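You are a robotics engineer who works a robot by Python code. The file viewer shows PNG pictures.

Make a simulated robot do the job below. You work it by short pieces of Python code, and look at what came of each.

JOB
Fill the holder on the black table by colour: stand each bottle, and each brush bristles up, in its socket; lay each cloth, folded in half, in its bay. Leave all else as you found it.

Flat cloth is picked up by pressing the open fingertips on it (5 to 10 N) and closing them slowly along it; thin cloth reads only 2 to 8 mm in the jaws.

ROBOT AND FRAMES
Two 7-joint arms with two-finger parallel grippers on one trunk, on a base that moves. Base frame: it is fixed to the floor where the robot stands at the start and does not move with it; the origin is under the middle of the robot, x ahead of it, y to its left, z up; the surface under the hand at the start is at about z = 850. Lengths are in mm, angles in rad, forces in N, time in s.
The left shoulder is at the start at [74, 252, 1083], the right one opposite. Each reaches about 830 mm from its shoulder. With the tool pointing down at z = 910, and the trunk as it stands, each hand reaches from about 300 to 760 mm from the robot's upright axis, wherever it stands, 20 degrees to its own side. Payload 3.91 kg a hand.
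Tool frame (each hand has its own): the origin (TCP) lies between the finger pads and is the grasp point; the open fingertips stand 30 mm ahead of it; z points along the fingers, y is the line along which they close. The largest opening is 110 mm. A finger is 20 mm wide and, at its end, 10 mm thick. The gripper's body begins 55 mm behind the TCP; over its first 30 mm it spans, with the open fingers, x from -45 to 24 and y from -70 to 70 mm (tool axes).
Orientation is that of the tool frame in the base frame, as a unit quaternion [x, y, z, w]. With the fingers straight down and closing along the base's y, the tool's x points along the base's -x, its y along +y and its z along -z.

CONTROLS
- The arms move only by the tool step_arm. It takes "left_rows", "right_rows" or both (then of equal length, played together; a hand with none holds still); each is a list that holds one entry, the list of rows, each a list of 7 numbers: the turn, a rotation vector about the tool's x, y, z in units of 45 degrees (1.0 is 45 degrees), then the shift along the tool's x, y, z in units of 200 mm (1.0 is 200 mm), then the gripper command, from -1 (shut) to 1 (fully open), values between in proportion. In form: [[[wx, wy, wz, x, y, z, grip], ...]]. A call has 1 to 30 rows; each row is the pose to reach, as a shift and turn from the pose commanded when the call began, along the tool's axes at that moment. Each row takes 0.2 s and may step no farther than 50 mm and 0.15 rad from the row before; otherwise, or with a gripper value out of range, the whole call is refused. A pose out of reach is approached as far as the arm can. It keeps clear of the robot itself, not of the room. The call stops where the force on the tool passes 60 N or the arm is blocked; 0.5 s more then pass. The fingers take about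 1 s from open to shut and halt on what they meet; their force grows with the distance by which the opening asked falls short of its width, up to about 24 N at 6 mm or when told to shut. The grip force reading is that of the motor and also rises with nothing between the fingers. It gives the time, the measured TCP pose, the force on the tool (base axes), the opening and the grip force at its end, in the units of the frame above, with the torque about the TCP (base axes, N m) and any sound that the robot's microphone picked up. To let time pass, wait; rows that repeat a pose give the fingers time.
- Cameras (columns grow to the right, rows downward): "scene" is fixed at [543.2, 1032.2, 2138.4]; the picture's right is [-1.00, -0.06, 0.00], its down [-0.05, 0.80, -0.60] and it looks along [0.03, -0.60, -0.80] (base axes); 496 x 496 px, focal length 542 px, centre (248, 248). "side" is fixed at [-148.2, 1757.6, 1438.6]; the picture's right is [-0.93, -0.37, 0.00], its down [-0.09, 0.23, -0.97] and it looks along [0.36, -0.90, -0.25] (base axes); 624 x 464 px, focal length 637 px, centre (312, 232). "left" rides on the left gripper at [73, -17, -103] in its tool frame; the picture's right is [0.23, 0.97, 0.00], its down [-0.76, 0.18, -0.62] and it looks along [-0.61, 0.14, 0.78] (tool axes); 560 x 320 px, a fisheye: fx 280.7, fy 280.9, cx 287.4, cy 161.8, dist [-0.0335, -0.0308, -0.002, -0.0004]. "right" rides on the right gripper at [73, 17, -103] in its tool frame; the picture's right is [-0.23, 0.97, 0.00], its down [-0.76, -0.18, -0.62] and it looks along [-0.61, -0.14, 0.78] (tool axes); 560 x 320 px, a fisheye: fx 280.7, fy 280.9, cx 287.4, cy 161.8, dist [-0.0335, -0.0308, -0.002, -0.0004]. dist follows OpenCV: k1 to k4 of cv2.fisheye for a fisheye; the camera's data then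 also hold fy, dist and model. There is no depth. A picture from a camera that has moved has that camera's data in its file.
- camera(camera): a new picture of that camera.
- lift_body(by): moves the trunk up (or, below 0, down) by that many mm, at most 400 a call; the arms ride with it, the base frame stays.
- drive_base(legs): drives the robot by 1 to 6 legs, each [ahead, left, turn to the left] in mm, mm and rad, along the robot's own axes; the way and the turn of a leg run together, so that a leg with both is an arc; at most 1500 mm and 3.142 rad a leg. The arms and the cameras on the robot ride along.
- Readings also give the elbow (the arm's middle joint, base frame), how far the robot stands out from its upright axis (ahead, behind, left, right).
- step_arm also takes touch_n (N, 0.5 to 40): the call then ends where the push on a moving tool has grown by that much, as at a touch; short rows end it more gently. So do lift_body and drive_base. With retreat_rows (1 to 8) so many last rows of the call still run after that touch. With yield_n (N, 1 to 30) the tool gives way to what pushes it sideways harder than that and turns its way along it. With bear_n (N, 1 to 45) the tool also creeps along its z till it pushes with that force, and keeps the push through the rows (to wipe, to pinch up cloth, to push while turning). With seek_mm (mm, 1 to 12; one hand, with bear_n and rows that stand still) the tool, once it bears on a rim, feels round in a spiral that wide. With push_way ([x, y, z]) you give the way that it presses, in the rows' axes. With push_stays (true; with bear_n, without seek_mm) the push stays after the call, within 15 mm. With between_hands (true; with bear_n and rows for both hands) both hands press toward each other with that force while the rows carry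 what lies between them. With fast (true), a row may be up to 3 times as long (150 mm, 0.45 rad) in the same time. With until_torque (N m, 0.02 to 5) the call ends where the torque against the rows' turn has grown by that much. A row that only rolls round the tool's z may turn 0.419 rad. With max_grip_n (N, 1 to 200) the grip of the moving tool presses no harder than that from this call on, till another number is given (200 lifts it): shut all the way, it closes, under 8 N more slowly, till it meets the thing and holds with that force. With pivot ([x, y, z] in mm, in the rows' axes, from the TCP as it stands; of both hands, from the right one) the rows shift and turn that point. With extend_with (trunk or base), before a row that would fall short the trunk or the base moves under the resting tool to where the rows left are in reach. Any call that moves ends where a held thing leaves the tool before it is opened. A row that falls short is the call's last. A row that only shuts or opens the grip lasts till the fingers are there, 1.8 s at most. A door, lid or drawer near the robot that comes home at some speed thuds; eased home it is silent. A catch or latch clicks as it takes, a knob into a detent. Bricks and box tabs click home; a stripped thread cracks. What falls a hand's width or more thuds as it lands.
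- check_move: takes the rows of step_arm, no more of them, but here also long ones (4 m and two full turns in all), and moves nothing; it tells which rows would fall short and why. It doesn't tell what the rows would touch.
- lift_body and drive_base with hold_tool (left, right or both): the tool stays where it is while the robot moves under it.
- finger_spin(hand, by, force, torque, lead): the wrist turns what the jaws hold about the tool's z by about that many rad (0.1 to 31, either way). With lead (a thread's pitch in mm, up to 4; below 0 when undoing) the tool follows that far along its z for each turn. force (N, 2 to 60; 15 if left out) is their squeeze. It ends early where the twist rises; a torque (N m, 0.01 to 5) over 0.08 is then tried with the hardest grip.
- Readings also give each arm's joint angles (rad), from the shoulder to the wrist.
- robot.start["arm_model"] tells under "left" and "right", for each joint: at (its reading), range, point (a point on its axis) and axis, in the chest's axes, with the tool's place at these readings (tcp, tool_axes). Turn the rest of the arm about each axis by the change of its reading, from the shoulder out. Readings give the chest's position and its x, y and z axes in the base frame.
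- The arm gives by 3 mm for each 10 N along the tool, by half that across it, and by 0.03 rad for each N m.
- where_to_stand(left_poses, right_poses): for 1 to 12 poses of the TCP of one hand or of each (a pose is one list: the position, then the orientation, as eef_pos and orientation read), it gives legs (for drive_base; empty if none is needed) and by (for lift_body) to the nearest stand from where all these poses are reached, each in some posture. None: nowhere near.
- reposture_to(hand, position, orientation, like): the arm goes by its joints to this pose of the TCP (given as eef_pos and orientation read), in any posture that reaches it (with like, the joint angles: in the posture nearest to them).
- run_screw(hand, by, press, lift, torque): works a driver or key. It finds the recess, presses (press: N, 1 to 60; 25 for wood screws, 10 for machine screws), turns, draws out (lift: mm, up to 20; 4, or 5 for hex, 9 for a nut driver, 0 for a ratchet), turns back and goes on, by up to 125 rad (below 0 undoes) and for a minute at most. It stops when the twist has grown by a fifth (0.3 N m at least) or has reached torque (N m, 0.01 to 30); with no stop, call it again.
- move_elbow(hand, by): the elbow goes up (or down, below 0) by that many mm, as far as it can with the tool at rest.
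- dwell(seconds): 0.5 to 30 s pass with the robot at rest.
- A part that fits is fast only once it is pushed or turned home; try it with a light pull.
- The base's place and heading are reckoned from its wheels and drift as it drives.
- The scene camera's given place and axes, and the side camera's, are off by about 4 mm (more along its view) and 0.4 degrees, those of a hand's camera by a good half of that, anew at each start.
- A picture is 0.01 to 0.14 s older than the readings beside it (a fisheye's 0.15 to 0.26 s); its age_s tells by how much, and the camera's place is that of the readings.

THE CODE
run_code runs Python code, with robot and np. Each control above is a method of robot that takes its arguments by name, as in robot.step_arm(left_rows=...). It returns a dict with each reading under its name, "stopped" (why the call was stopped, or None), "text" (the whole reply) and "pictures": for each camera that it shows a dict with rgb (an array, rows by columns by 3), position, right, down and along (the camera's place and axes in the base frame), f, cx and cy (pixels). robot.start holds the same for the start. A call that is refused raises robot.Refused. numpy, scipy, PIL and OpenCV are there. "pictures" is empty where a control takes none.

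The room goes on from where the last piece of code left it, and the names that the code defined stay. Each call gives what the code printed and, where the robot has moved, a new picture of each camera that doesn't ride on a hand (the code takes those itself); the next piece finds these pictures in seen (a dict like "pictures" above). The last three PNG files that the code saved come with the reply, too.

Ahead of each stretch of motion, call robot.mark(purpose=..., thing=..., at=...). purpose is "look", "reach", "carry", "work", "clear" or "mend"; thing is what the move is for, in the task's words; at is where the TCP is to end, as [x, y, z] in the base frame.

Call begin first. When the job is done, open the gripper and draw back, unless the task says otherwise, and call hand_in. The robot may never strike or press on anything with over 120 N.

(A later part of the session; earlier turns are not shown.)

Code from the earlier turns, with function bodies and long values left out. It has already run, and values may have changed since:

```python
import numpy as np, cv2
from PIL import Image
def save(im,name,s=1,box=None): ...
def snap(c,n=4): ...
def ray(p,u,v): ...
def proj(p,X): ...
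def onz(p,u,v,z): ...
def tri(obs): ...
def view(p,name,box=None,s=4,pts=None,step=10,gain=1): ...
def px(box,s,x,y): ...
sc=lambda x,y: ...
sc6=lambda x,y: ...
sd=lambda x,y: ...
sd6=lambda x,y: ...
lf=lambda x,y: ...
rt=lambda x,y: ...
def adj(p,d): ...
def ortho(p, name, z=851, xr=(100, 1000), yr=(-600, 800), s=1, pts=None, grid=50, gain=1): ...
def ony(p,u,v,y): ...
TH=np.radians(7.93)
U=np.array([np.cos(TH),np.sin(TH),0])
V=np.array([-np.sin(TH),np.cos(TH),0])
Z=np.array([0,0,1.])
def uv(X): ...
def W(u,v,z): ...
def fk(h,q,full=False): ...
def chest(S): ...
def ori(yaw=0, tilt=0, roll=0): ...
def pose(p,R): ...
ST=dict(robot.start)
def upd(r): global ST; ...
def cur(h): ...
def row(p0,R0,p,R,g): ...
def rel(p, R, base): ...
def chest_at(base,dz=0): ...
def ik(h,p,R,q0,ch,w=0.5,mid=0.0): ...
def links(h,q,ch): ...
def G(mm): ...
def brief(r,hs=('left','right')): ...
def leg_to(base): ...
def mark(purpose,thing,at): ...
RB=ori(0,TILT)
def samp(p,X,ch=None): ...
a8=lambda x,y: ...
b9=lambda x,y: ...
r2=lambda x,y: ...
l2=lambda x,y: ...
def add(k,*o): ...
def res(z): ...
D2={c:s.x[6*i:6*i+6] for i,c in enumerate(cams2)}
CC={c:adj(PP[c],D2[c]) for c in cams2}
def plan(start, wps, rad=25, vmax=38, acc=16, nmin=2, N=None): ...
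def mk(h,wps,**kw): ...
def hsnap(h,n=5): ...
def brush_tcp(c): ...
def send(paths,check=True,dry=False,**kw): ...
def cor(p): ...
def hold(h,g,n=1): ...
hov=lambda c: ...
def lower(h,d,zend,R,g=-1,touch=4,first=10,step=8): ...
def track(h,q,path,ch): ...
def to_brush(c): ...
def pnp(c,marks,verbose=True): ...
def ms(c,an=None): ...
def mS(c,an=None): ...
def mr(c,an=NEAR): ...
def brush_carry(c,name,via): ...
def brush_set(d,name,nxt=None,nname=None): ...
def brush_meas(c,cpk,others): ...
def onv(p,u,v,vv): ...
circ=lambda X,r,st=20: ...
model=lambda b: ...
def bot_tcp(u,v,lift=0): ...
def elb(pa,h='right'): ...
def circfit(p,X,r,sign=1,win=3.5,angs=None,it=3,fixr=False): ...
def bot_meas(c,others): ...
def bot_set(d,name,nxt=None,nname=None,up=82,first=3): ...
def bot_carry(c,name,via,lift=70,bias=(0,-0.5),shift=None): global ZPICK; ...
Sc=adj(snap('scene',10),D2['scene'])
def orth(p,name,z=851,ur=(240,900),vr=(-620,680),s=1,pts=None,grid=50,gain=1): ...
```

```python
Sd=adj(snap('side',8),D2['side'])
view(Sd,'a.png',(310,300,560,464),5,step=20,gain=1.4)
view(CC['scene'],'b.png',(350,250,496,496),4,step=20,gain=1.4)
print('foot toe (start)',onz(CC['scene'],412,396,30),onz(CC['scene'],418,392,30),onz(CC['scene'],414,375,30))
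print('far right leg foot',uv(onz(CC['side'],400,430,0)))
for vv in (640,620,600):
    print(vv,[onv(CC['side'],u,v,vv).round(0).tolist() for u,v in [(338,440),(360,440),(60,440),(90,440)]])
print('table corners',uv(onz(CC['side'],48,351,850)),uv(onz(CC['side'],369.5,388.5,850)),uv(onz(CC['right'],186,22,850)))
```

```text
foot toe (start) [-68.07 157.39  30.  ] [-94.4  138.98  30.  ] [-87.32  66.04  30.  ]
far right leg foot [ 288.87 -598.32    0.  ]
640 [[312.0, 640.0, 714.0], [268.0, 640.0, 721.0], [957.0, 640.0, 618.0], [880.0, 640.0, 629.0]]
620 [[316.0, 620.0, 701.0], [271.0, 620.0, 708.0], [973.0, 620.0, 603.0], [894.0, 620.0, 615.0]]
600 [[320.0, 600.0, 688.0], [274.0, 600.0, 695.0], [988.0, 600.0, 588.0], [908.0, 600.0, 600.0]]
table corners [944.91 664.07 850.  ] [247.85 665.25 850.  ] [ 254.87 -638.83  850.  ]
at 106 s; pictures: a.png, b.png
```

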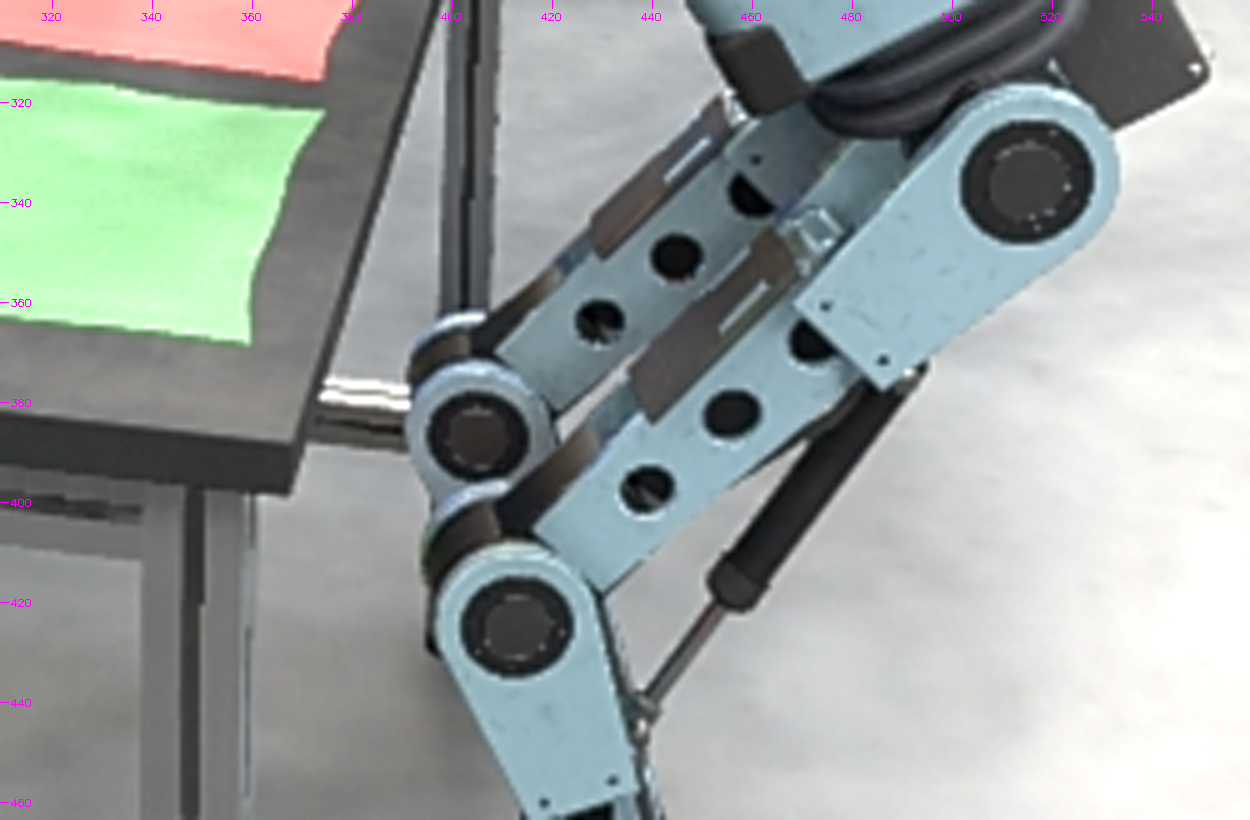

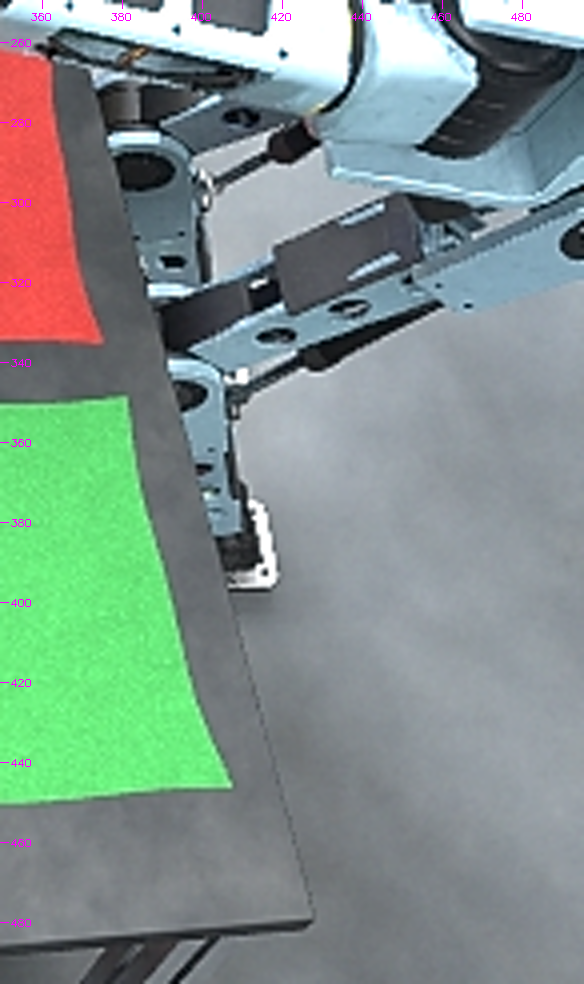

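```python
def segd(a,b,c,d):
    t=np.linspace(0,1,15)[:,None]; A=a+(b-a)*t; B=c+(d-c)*t
    return np.linalg.norm(A[:,None]-B[None],axis=-1).min()
def armgap(Ll,Lr):
    sg=lambda L:[(L[3],L[5]),(L[5],L[7])]
    return min(segd(*a,*b) for a in sg(Ll) for b in sg(Lr))
def tipw(u,v,z,R): return W(u,v,z)-R[:,2]*30   # TCP for a fingertip point
def evalpose(base,pl,Rl,pr,Rr,ql,qr):
    ch=chest_at(base)
    ql,el=ik('left',pl,Rl,np.array(ql),ch,mid=0.6); qr,er=ik('right',pr,Rr,np.array(qr),ch,mid=0.6)
    Ll,Lr=links('left',ql,ch),links('right',qr,ch)
    print('   L',ql,round(el),uv(Ll[3]).round(0),' R',qr,round(er),uv(Lr[3]).round(0),'gap',round(armgap(Ll,Lr)))
    return ql,qr
mkb=lambda u,v,ph:np.r_[W(u,v,0)[:2],TH+np.radians(ph)]
for ph in (-20,-26):
    print('phi',ph)
    ql,qr=ST['left_joint angles'],ST['right_joint angles']
    R0_=ori()
    for dv in (0,60):
        print(' pick dv',dv)
        for z in (851,1000): evalpose(mkb(-60,dv,ph),tipw(515,0,z,R0_),R0_,tipw(310,0,z,R0_),R0_,ql,qr)
    ub=135 if ph==-20 else 122
    for sgn,dv in ((1,30),(-1,-70)):
        print(' lay lean',sgn,'dv',dv)
        for v,z,ro in ((-65,960,10),(30,878,38)):
            R=ori(0,0,-sgn*ro); evalpose(mkb(ub,dv,ph),tipw(828,sgn*v,z,R),R,tipw(623,sgn*v,z,R),R,ql,qr)
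print(uv(ori(0,0,-38)[:,2]))
```

```text
phi -20
 pick dv 0
   L [ 2.15  0.68 -1.65  1.69 -1.55  1.51 -1.79] 0 [ 420.  293. 1089.]  R [ 2.12 -0.13 -1.61  1.7   1.57 -1.53  1.49] 0 [ 255. -303. 1083.] gap 195
   L [ 2.42  0.65 -1.6   1.6  -1.32  1.72 -1.83] 0 [ 410.  285. 1168.]  R [ 2.43 -0.13 -1.44  1.61  1.89 -1.64  1.43] 0 [ 238. -298. 1189.] gap 192
 pick dv 60
   L [ 2.15  0.51 -1.66  1.55 -1.54  1.5  -1.76] 0 [ 429.  296. 1091.]  R [ 2.13  0.04 -1.62  1.84  1.57 -1.52  1.45] 0 [ 242. -301. 1086.] gap 197
   L [ 2.41  0.48 -1.61  1.45 -1.32  1.7  -1.8 ] 0 [ 417.  289. 1173.]  R [ 2.42  0.04 -1.45  1.75  1.9  -1.65  1.39] 0 [ 226. -295. 1187.] gap 194
 lay lean 1 dv 30
   L [ 2.26  0.29 -1.54  0.85 -1.41  1.58 -2.22] 0 [ 618.  194. 1131.]  R [ 2.36 -0.12 -1.6   1.26  1.73 -1.74  1.02] 0 [ 440. -275. 1163.] gap 150
   L [ 1.88  0.82 -1.28  1.31 -1.28  1.17 -2.41] 0 [ 596.  368. 1034.]  R [ 2.11 -0.4  -1.63  1.16  1.32 -2.01  1.14] 73 [ 449. -185. 1079.] gap 216
 lay lean -1 dv -70
   L [ 2.38  0.72 -1.75  1.23 -1.5   1.77 -2.31] 0 [ 604.  237. 1150.]  R [ 2.37 -0.4  -1.57  1.07  1.89 -1.36  1.13] 43 [ 440. -281. 1157.] gap 184
   L [ 2.21  0.15 -2.01  0.72 -1.62  1.88 -2.3 ] 0 [ 611.   48. 1102.]  R [ 1.87 -0.03 -1.35  1.38  1.65 -1.18  0.96] 0 [ 435. -407. 1008.] gap 139
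phi -26
 pick dv 0
   L [ 2.14  0.86 -1.64  1.81 -1.56  1.52 -1.74] 0 [ 435.  297. 1087.]  R [ 2.11 -0.25 -1.6   1.6   1.57 -1.54  1.4 ] 0 [ 228. -297. 1081.] gap 198
   L [ 2.43  0.82 -1.6   1.72 -1.32  1.74 -1.77] 0 [ 427.  290. 1160.]  R [ 2.44 -0.24 -1.43  1.51  1.89 -1.64  1.34] 0 [ 211. -291. 1189.] gap 196
 pick dv 60
   L [ 2.15  0.68 -1.65  1.68 -1.55  1.51 -1.69] 0 [ 448.  301. 1089.]  R [ 2.12 -0.08 -1.61  1.74  1.57 -1.53  1.36] 0 [ 216. -294. 1084.] gap 200
   L [ 2.42  0.65 -1.61  1.59 -1.32  1.72 -1.73] 0 [ 437.  294. 1168.]  R [ 2.42 -0.07 -1.44  1.65  1.89 -1.65  1.3 ] 0 [ 201. -287. 1187.] gap 198
 lay lean 1 dv 30
   L [ 2.26  0.48 -1.55  0.98 -1.41  1.58 -2.18] 0 [ 629.  204. 1129.]  R [ 2.35 -0.31 -1.58  1.01  1.69 -1.76  0.86] 0 [ 404. -243. 1154.] gap 157
   L [ 1.87  0.98 -1.29  1.37 -1.24  1.15 -2.42] 0 [ 597.  370. 1041.]  R [ 2.06 -0.4  -1.57  1.23  1.2  -1.99  1.07] 111 [ 411. -216. 1068.] gap 262
 lay lean -1 dv -70
   L [ 2.4   0.88 -1.75  1.3  -1.52  1.79 -2.3 ] 0 [ 607.  239. 1144.]  R [ 2.37 -0.4  -1.57  1.14  1.9  -1.28  1.09] 81 [ 403. -312. 1159.] gap 225
   L [ 2.24  0.34 -2.03  0.88 -1.6   1.87 -2.23] 0 [ 625.   59. 1112.]  R [ 1.89 -0.21 -1.36  1.15  1.7  -1.21  0.81] 0 [ 402. -378. 1017.] gap 149
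[ 0.   -0.62 -0.79]
at 106 s; pictures: none, as the robot has not moved
```

```python
import time
def ik2(h,p,R,q0,ch):
    q,e=ik(h,p,R,np.array(q0),ch,w=0.15,mid=0.6); return q,e
QL=[2.2,0.5,-1.6,1.2,-1.5,1.55,-2.1]; QR=[2.2,0.1,-1.6,1.4,1.6,-1.55,1.1]
t0=time.time()
for sgn in (1,-1):
  for ph in (-6,-12,-18):
    ub=212-30*np.cos(np.radians(ph))-150*np.sin(np.radians(abs(ph)))
    for dv in ((40,80,120,160) if sgn==1 else (-80,-40,0,40)):
        ch=chest_at(mkb(ub,dv,ph)); out=[]
        for v,z,ro in ((-65,960,8),(30,878,33)):
            R=ori(0,0,-sgn*ro)
            ql,el=ik2('left',tipw(828,sgn*v,z,R),R,QL,ch); qr,er=ik2('right',tipw(623,sgn*v,z,R),R,QR,ch)
            out.append([max(el,er),min(ql[1],qr[1]),min(ql[3],qr[3]),max(abs(ql[5]),abs(qr[5])),armgap(links('left',ql,ch),links('right',qr,ch))])
        o=np.array(out); print(sgn,ph,round(ub),dv,'err',o[:,0].max().round(0),'j2',o[:,1].round(2),'j4',o[:,2].round(2),'j6',o[:,3].round(2),'gap',o[:,4].round(0))
print(time.time()-t0)
```

```text
1 -6 166 40 err 8.0 j2 [-0.31 -0.28] j4 [0.19 1.1 ] j6 [1.63 1.82] gap [104. 132.]
1 -6 166 80 err 25.0 j2 [-0.37 -0.17] j4 [0.19 1.02] j6 [1.64 1.77] gap [113. 136.]
1 -6 166 120 err 44.0 j2 [-0.4  -0.06] j4 [0.21 0.91] j6 [1.65 1.73] gap [122. 137.]
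1 -6 166 160 err 65.0 j2 [-0.4   0.04] j4 [0.3  0.76] j6 [1.66 1.71] gap [136. 134.]
1 -12 151 40 err 1.0 j2 [-0.09 -0.4 ] j4 [0.43 1.04] j6 [1.63 2.01] gap [123. 137.]
1 -12 151 80 err 13.0 j2 [-0.26 -0.31] j4 [0.19 1.11] j6 [1.63 1.82] gap [111. 141.]
1 -12 151 120 err 32.0 j2 [-0.31 -0.2 ] j4 [0.19 1.02] j6 [1.63 1.77] gap [119. 144.]
1 -12 151 160 err 51.0 j2 [-0.35 -0.09] j4 [0.19 0.9 ] j6 [1.64 1.74] gap [127. 143.]
1 -18 137 40 err 40.0 j2 [-0.02 -0.4 ] j4 [0.68 1.1 ] j6 [1.64 2.01] gap [141. 183.]
1 -18 137 80 err 10.0 j2 [-0.13 -0.4 ] j4 [0.2  1.04] j6 [1.63 2.01] gap [111. 156.]
1 -18 137 120 err 18.0 j2 [-0.19 -0.35] j4 [0.19 1.12] j6 [1.63 1.82] gap [118. 149.]
1 -18 137 160 err 38.0 j2 [-0.24 -0.24] j4 [0.19 1.01] j6 [1.63 1.78] gap [126. 150.]
-1 -6 166 -80 err 1.0 j2 [-0.25 -0.31] j4 [1.05 0.2 ] j6 [1.68 1.84] gap [125.  91.]
-1 -6 166 -40 err 18.0 j2 [-0.12 -0.37] j4 [0.97 0.19] j6 [1.68 1.83] gap [128.  99.]
-1 -6 166 0 err 37.0 j2 [-0.  -0.4] j4 [0.86 0.22] j6 [1.69 1.86] gap [129. 109.]
-1 -6 166 40 err 58.0 j2 [ 0.02 -0.4 ] j4 [0.7  0.31] j6 [1.71 1.86] gap [126. 123.]
-1 -12 151 -80 err 5.0 j2 [-0.4  -0.03] j4 [1.01 0.6 ] j6 [1.69 1.82] gap [135. 127.]
-1 -12 151 -40 err 5.0 j2 [-0.29 -0.26] j4 [1.07 0.19] j6 [1.69 1.84] gap [134.  97.]
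-1 -12 151 0 err 24.0 j2 [-0.16 -0.31] j4 [0.97 0.19] j6 [1.69 1.83] gap [137. 105.]
-1 -12 151 40 err 44.0 j2 [-0.04 -0.36] j4 [0.85 0.19] j6 [1.7  1.82] gap [136. 113.]
-1 -18 137 -80 err 44.0 j2 [-0.4  -0.03] j4 [1.07 0.79] j6 [1.71 1.8 ] gap [181. 140.]
-1 -18 137 -40 err 15.0 j2 [-0.4  0. ] j4 [1.01 0.52] j6 [1.7  1.84] gap [155. 126.]
-1 -18 137 0 err 11.0 j2 [-0.34 -0.2 ] j4 [1.05 0.19] j6 [1.7  1.84] gap [142. 104.]
-1 -18 137 40 err 31.0 j2 [-0.21 -0.25] j4 [0.97 0.19] j6 [1.7  1.84] gap [143. 112.]
3.760680913925171
at 106 s; pictures: none, as the robot has not moved
```

```python
for sgn in (1,-1):
 for tl in (0,12):
  for ph in (-10,-15,-20):
    ub=212-30*np.cos(np.radians(ph))-150*np.sin(np.radians(abs(ph)))
    res_=[]
    for dv in (np.arange(40,181,20) if sgn==1 else np.arange(-160,-19,20)):
        ch=chest_at(mkb(ub,dv,ph)); out=[]
        for v,z,ro in ((-50,965,30),(32,876,32)):
            R=ori(0,tl,-sgn*ro)
            ql,el=ik2('left',tipw(826,sgn*v,z,R),R,QL,ch); qr,er=ik2('right',tipw(624,sgn*v,z,R),R,QR,ch)
            out.append([max(el,er),min(ql[1],qr[1]),min(ql[3],qr[3]),max(abs(ql[5]),abs(qr[5])),armgap(links('left',ql,ch),links('right',qr,ch))])
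        o=np.array(out); m=min((o[:,1].min()+.4)/.2,(o[:,2].min()-.2)/.6,(2.007-o[:,3].max())/.2,(o[:,4].min()-100)/35)-o[:,0].max()
        res_.append((m,dv,o))
    m,dv,o=max(res_,key=lambda a:a[0])
    print(sgn,'tilt',tl,'phi',ph,round(ub),'dv',dv,'score',round(m,2),'j2',o[:,1].round(2),'j4',o[:,2].round(2),'j6',o[:,3].round(2),'gap',o[:,4].round(0))
```

```text
1 tilt 0 phi -10 156 dv 100 score 0.82 j2 [ 0.04 -0.2 ] j4 [0.69 1.05] j6 [1.77 1.77] gap [136. 140.]
1 tilt 0 phi -15 144 dv 140 score 0.67 j2 [ 0.03 -0.21] j4 [0.6  1.03] j6 [1.76 1.76] gap [136. 146.]
1 tilt 0 phi -20 133 dv 160 score 0.56 j2 [-0.05 -0.29] j4 [0.64 1.06] j6 [1.76 1.78] gap [142. 150.]
1 tilt 12 phi -10 156 dv 120 score 1.31 j2 [ 0.11 -0.11] j4 [0.98 1.28] j6 [1.72 1.7 ] gap [165. 165.]
1 tilt 12 phi -15 144 dv 140 score 1.22 j2 [ 0.11 -0.15] j4 [1.  1.3] j6 [1.71 1.7 ] gap [168. 169.]
1 tilt 12 phi -20 133 dv 180 score 1.21 j2 [ 0.1  -0.16] j4 [0.93 1.27] j6 [1.68 1.68] gap [169. 173.]
-1 tilt 0 phi -10 156 dv -100 score 0.74 j2 [-0.13  0.  ] j4 [0.99 0.7 ] j6 [1.82 1.8 ] gap [126. 130.]
-1 tilt 0 phi -15 144 dv -80 score 0.88 j2 [-0.21  0.05] j4 [1.03 0.73] j6 [1.83 1.8 ] gap [131. 135.]
-1 tilt 0 phi -20 133 dv -40 score 0.73 j2 [-0.23  0.01] j4 [1.   0.64] j6 [1.85 1.82] gap [136. 134.]
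-1 tilt 12 phi -10 156 dv -80 score 1.32 j2 [-0.04  0.07] j4 [1.25 1.  ] j6 [1.73 1.69] gap [146. 154.]
-1 tilt 12 phi -15 144 dv -60 score 1.3 j2 [-0.1   0.15] j4 [1.27 1.01] j6 [1.75 1.7 ] gap [150. 157.]
-1 tilt 12 phi -20 133 dv -20 score 1.21 j2 [-0.11  0.13] j4 [1.24 0.94] j6 [1.76 1.72] gap [154. 158.]
at 106 s; pictures: none, as the robot has not moved
```

```python
BAY={'blue':-3.0,'green':163.5,'yellow':330.0,'red':496.7}
PHI=-14; UBL=144; UBP=-60
def seq_check(tl,sgn,dvl,dvp=30,ro=30):
    Bp=mkb(UBP,dvp,PHI); Bl=mkb(UBL,dvl,PHI); Rp=ori(0,tl); Rr=ori(0,tl,-sgn*ro)
    rows={}
    for h,up,ul in (('left',513,826),('right',309,623)):
        ps=[rel(tipw(up,0,960,Rp),Rp,Bp),rel(tipw(up,0,851,Rp),Rp,Bp),rel(tipw(up,0,1000,Rp),Rp,Bp),rel(tipw(ul,-sgn*52,985,Rr),Rr,Bl),rel(tipw(ul,sgn*24,876,Rr),Rr,Bl),rel(tipw(ul,sgn*50,908,Rr),Rr,Bl),rel(tipw(ul-20,sgn*60,965,Rr),Rr,Bl),rel(tipw(up,0,960,Rp),Rp,Bp)]
        p0,R0=cur(h)
        ps=[(p0+Z*90-U*30,R0) if h=='right' else (p0+U*60,R0)]+ps
        rows[h+'_rows']=[[row(p0,R0,p,R,0) for p,R in ps]]
    print(tl,sgn,dvl,robot.check_move(**rows)['text'])
for tl in (0,5,9):
    for sgn,dvl in ((1,130),(-1,-80)): seq_check(tl,sgn,dvl)
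L0=hsnap('left')
p_,R_=cur('left')
view(L0,'a.png',(130,60,450,200),5,pts=[p_+R_@np.array([x,y,30]) for x in(-10,10) for y in(-58,58)],gain=1.6)
```

```text
0 1 130 right hand would fall short: row 8 (row 8: the arm would meet the robot's body; short by 9.0 mm and 0.0 rad; the last pose is in reach with the trunk moved by -50.0 mm; with extend_with the robot looks for a place from which the rows are in reach)
0 -1 -80 every row is in reach
5 1 130 every row is in reach
5 -1 -80 every row is in reach
9 1 130 every row is in reach
9 -1 -80 every row is in reach
at 106 s; pictures: scene, side, a.png
```

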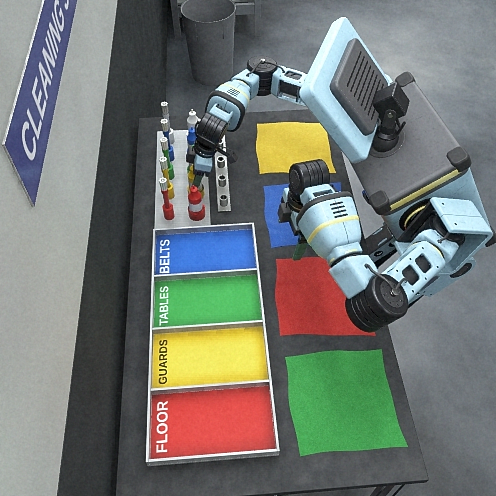

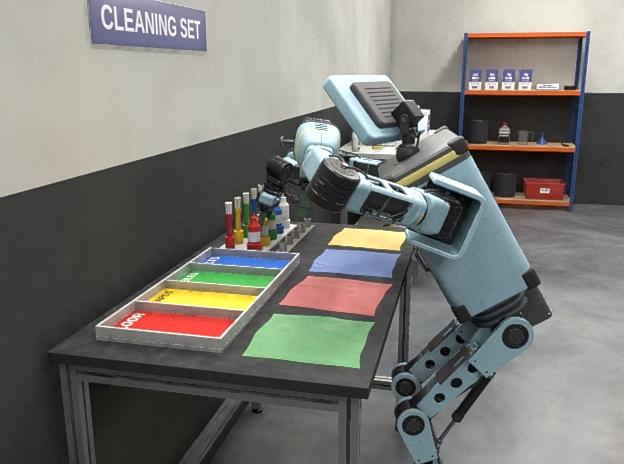

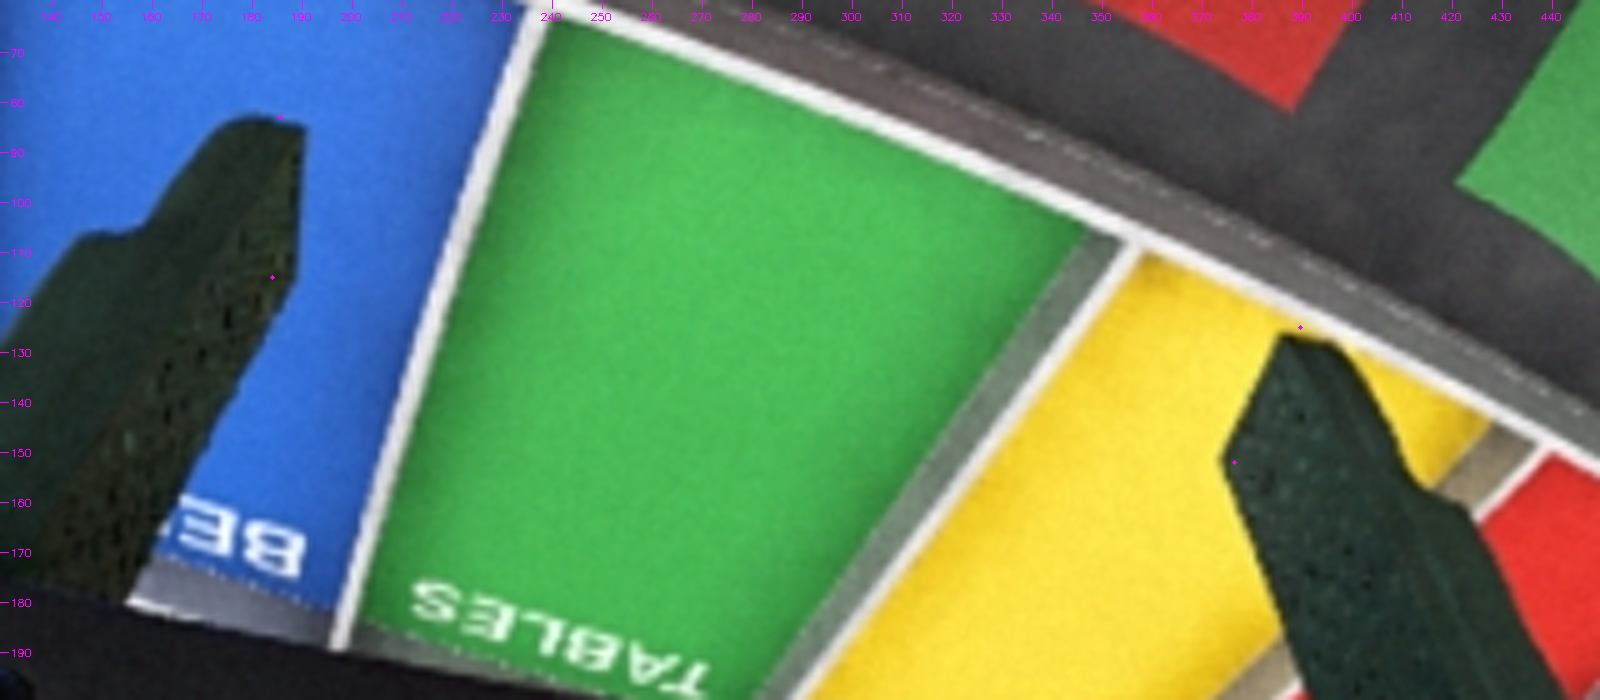

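```python
CT=6; RP=ori(0,CT); OPEN=64
Bp=mkb(UBP,-140+30,PHI)
def pair_gap(pl,pr):
    ch=chest(ST); n=max(len(pl),len(pr)); pl=pl+[pl[-1]]*(n-len(pl)); pr=pr+[pr[-1]]*(n-len(pr))
    ql=track('left',ST['left_joint angles'],pl,ch); qr=track('right',ST['right_joint angles'],pr,ch)
    Ls=[(links('left',a,ch),links('right',b,ch)) for a,b in zip(ql,qr)]
    print('gap',round(min(armgap(*l) for l in Ls)),'elbow z',round(min(l[0][3][2] for l in Ls)),round(min(l[1][3][2] for l in Ls)),'end',ql[-1],qr[-1])
pl_,Rl_=rel(tipw(513,-140,950,RP),RP,Bp); pr_,Rr_=rel(tipw(309,-140,950,RP),RP,Bp)
print(uv(pl_),uv(pr_))
p_,_=cur('right')
pr=plan((p_,RB,G(56)),[(p_-RB[:,2]*92,RB,G(56),30),(pr_,Rr_,G(OPEN))])
pl=mk('left',[(pl_,Rl_,G(OPEN))],N=len(pr))
pair_gap(pl,pr)
mark('reach','blue cloth',tipw(309,-140,851,RP))
r=send({'left':pl,'right':pr})
print(leg_to(Bp))
```

```text
[661.36 112.29 979.84] [474.83  29.68 979.84]
gap 179 elbow z 1136 1102 end [ 2.26  0.44 -1.55  1.55 -1.53  1.64 -1.78] [ 2.25  0.07 -1.45  1.92  1.65 -1.65  1.61]
t 109.1 stopped: None
  left uvz [661.  112.4 979.9] F [0.3, 0.2, 0.1] gap 64.3 gf 0.0 q [ 2.26  0.44 -1.54  1.55 -1.54  1.65 -1.78]
  right uvz [474.5  29.3 980.7] F [0.4, -0.4, -0.1] gap 62.4 gf 0.1 q [ 2.26  0.07 -1.44  1.92  1.65 -1.65  1.61]
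[-188.7270560493496, -25.871216978525965, -0.4169414855960558]
at 109 s; pictures: scene, side
```

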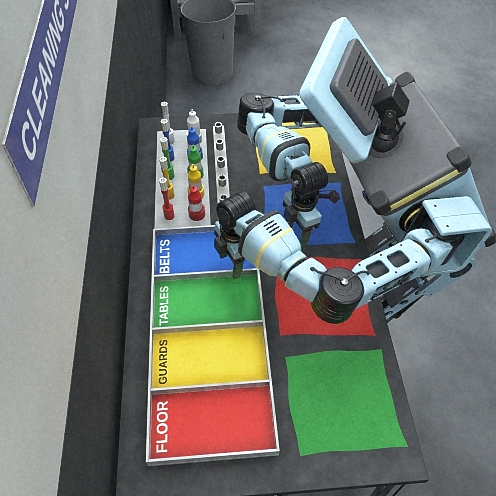

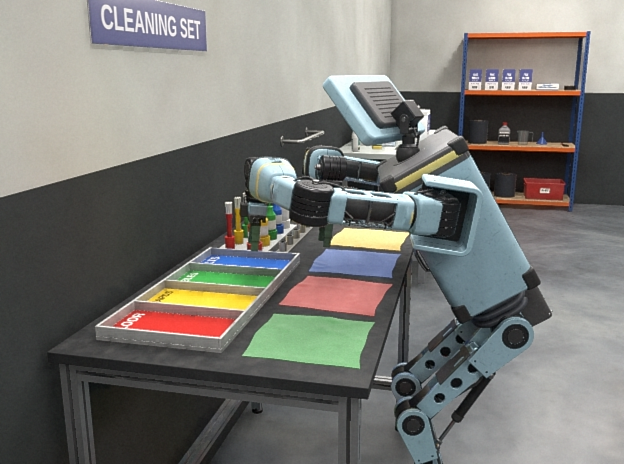

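```python
r=upd(robot.drive_base(legs=[leg_to(Bp)])); brief(r); print(r['robot x, y, heading'],Bp)
HL,HR=hsnap('left'),cor(hsnap('right'))
_=orth(HL,'a.png',ur=(400,680),vr=(-330,50),s=3,gain=1.3)
_=orth(HR,'b.png',ur=(220,500),vr=(-330,50),s=3)
Sc=adj(snap('scene',6),D2['scene'])
Image.fromarray(np.vstack([HL['rgb'],HR['rgb']])).resize((840,960)).save('c.png')
```

```text
t 111.0 stopped: None
  left uvz [ 507.4 -145.1  980.5] F [-0.2, 0.1, 0.4] gap 64.3 gf 0.1 q [ 2.26  0.44 -1.54  1.55 -1.54  1.65 -1.78]
  right uvz [ 303.3 -143.   980.6] F [0.1, -0.1, -0.3] gap 62.4 gf 0.1 q [ 2.25  0.07 -1.44  1.92  1.65 -1.65  1.61]
[-46.6, -120.5, -0.111] [ -44.25 -117.23   -0.11]
at 111 s; pictures: scene, side, a.png, b.png, c.png
```

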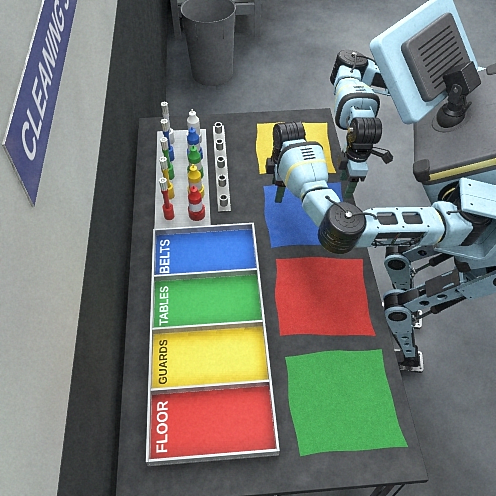

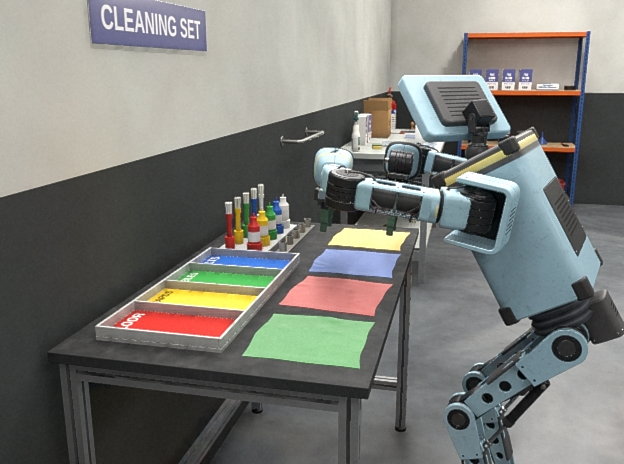

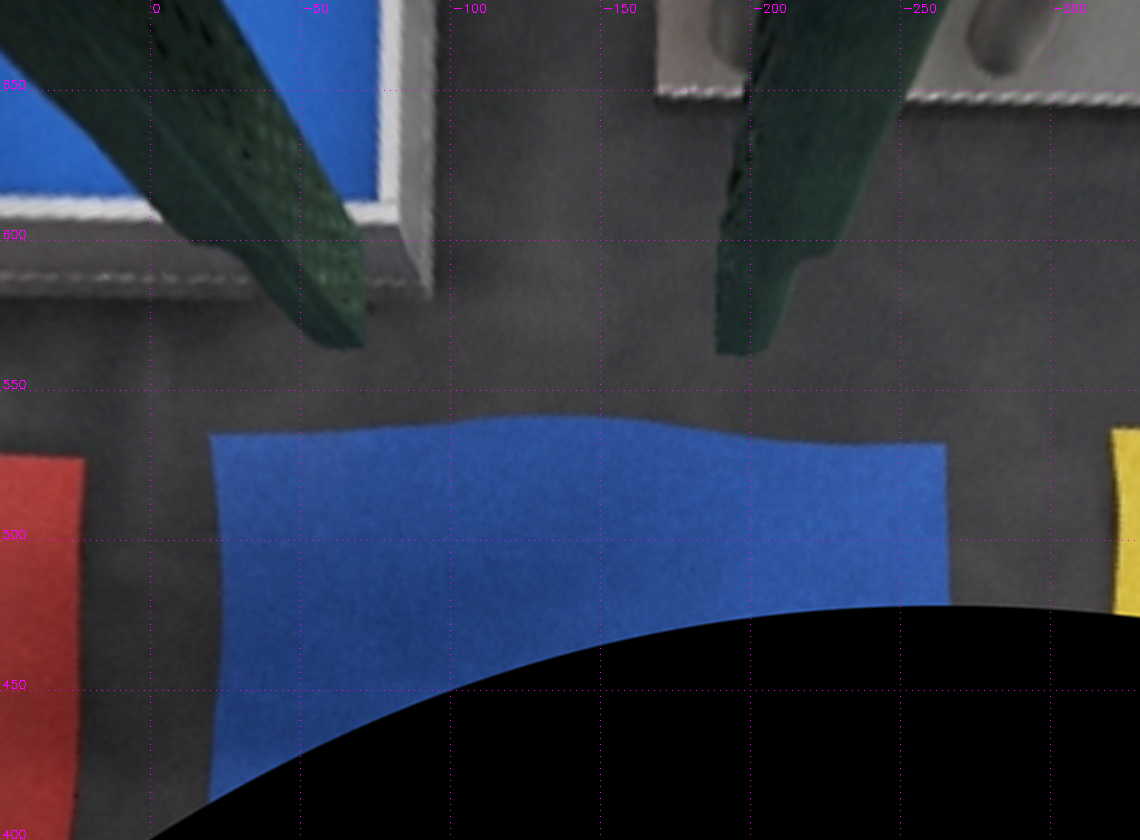

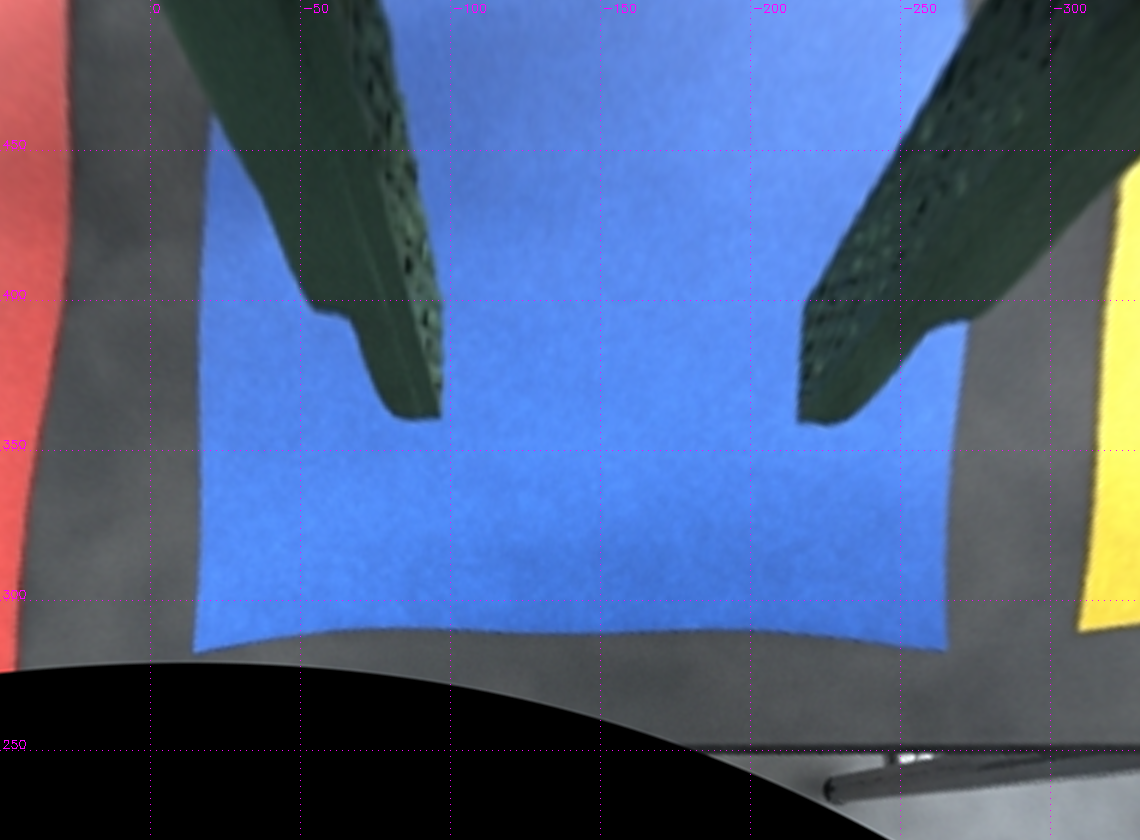

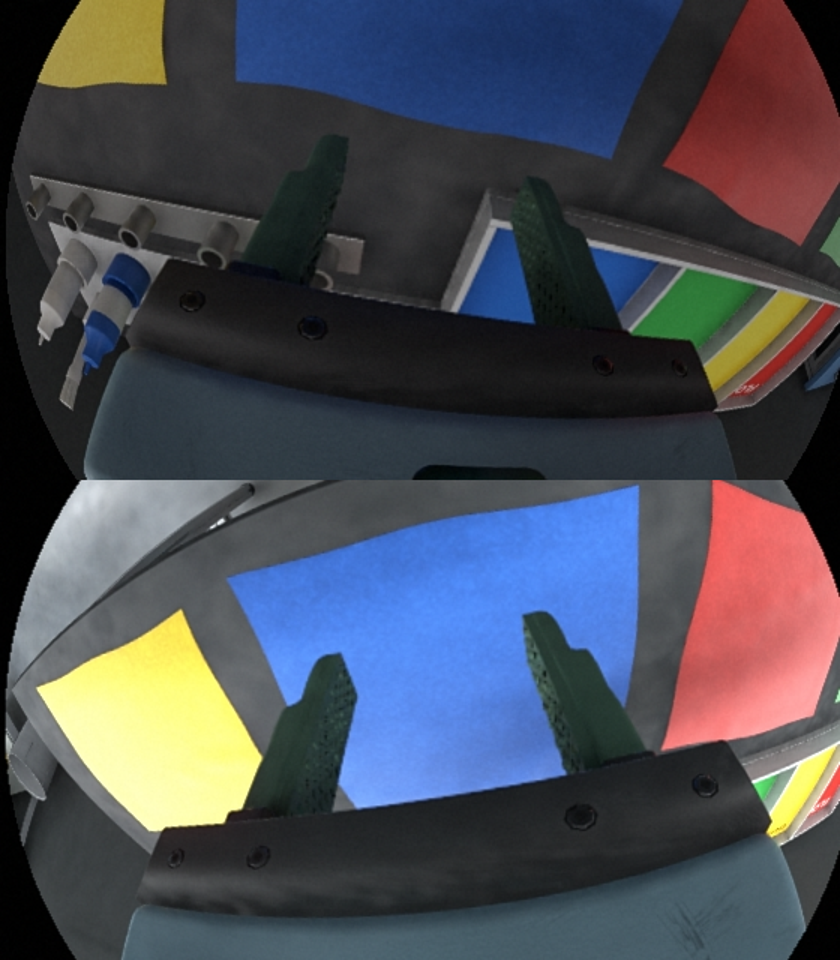

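```python
def press(name,L,R_,zl=854,zr=857):
    tl=tipw(*L,zl,RP); tr=tipw(*R_,zr,RP)
    mark('reach',name,tr)
    pl=mk('left',[(tl+Z*40,RP,G(OPEN)),(tl,RP,G(OPEN))],vmax=30,acc=12); pr=mk('right',[(tr+Z*40,RP,G(OPEN)),(tr,RP,G(OPEN))],vmax=30,acc=12,N=len(pl))
    send({'left':pl,'right':pr})
    mark('work',name,tr-Z*6)
    return send({h:hold(h,G(OPEN),5) for h in('left','right')},check=False,bear_n=7)
r=press('blue cloth',(519,-143.5),(313,-141.5))
print(r['text'][-700:])
def both(name='a.png'):
    global HL,HR
    HL,HR=hsnap('left'),cor(hsnap('right'))
    Image.fromarray(np.vstack([np.clip(HL['rgb']*1.4,0,255).astype(np.uint8),HR['rgb']])).resize((1120,1280),Image.BICUBIC).save(name)
both()
```

```text
t 112.7 stopped: None
  left uvz [ 515.9 -143.3  883.4] F [-0.1, 0.0, 0.2] gap 64.3 gf 0.0 q [ 2.1   0.44 -1.61  1.55 -1.68  1.51 -1.78]
  right uvz [ 309.8 -141.8  886.3] F [0.0, -0.2, -0.2] gap 62.4 gf 0.0 q [ 2.1   0.07 -1.6   1.92  1.45 -1.55  1.61]
t 113.9 stopped: None
  left uvz [ 516.2 -143.7  878.5] F [-2.2, 0.6, 7.0] gap 64.3 gf 0.2 q [ 2.09  0.44 -1.61  1.54 -1.68  1.51 -1.78]
  right uvz [ 309.7 -141.5  880.2] F [-1.1, -1.1, 7.1] gap 62.4 gf 0.1 q [ 2.09  0.07 -1.61  1.92  1.44 -1.54  1.6 ]
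  ! left_mean force: [-1.06, 0.37, 3.84]
  ! right_mean force: [-0.44, -0.65, 3.21]
ation: [-0.07, 0.996, 0.003, 0.052]
right_contact_force: [-1.1, -1.1, 7.1]
right_mean force: [-0.44, -0.65, 3.21]
right_wrist_torque: [-0.08, 0.08, 0.01]
right_finger_gap: 62.4
right_grip_force: 0.1
right_joint angles: [2.089, 0.068, -1.611, 1.918, 1.436, -1.541, 1.604]
right_elbow: [330.0, -407.0, 1080.0]
left joints allow a turn about the tool's z of: [1.222, -4.887]
right joints allow a turn about the tool's z of: [1.571, -4.538]
trunk travel left (down, up): [-351.0, 163.0]
robot x, y, heading: [-47.0, -120.6, -0.111]
stands out: [610.0, 310.0, 440.0, 320.0]
chest position: [6.9, -125.4, 1097.5]
chest axes: [[0.8554, -0.0955, -0.5091], [0.1111, 0.9938, 0.0002], [0.5059, -0.0567, 0.8607]]
at 114 s; pictures: scene, side, a.png
```

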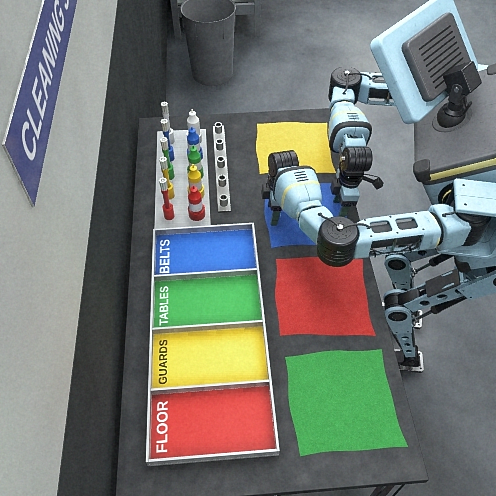

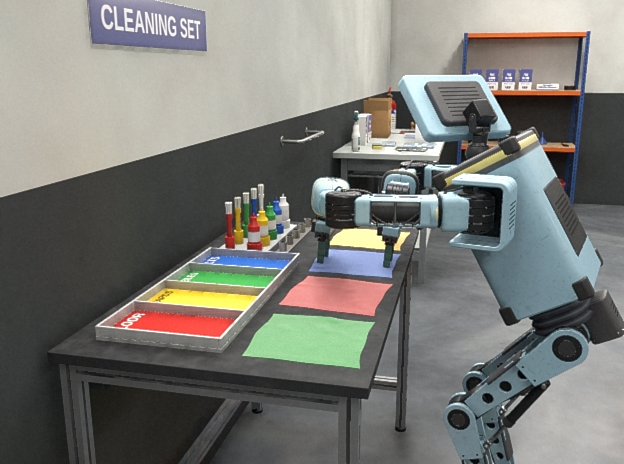

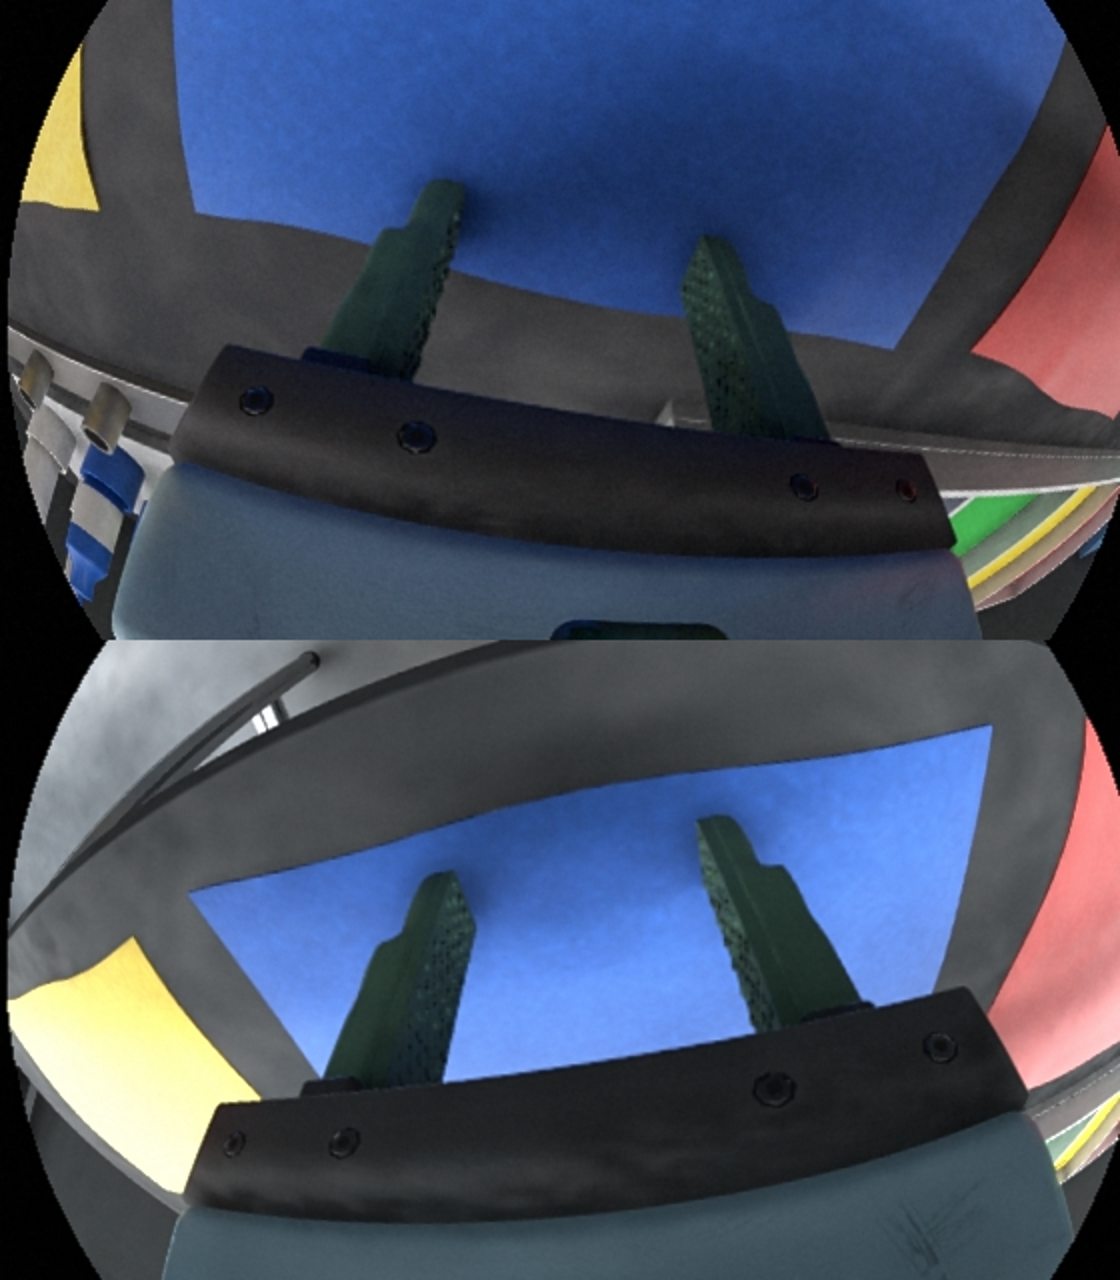

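```python
def pinch(pre=1):
    gs=[G(OPEN)]*pre+[G(x) for x in (57,50,43,36,29,22,15,8)]+[-1,-1]
    return send({h:[cur(h)+(g,) for g in gs] for h in('left','right')},check=False,bear_n=7)
r=pinch()
both()
Sd=adj(snap('side',6),D2['side']); view(Sd,'b.png',(290,215,420,295),8)
Sc=adj(snap('scene',6),D2['scene']); view(Sc,'c.png',(250,165,370,265),8)
```

```text
t 122.7 stopped: None
  left uvz [ 516.9 -143.2  879.3] F [-0.5, 1.3, 6.0] gap 6.5 gf 4.5 q [ 2.09  0.44 -1.61  1.55 -1.69  1.5  -1.78]
  right uvz [ 310.6 -141.2  880.3] F [0.8, -0.7, 6.7] gap 11.8 gf 23.4 q [ 2.09  0.07 -1.61  1.92  1.43 -1.54  1.61]
  ! left_mean force: [-0.54, 1.6, 7.11]
  ! right_mean force: [0.62, -1.03, 6.97]
at 123 s; pictures: scene, side, a.png, b.png, c.png
```

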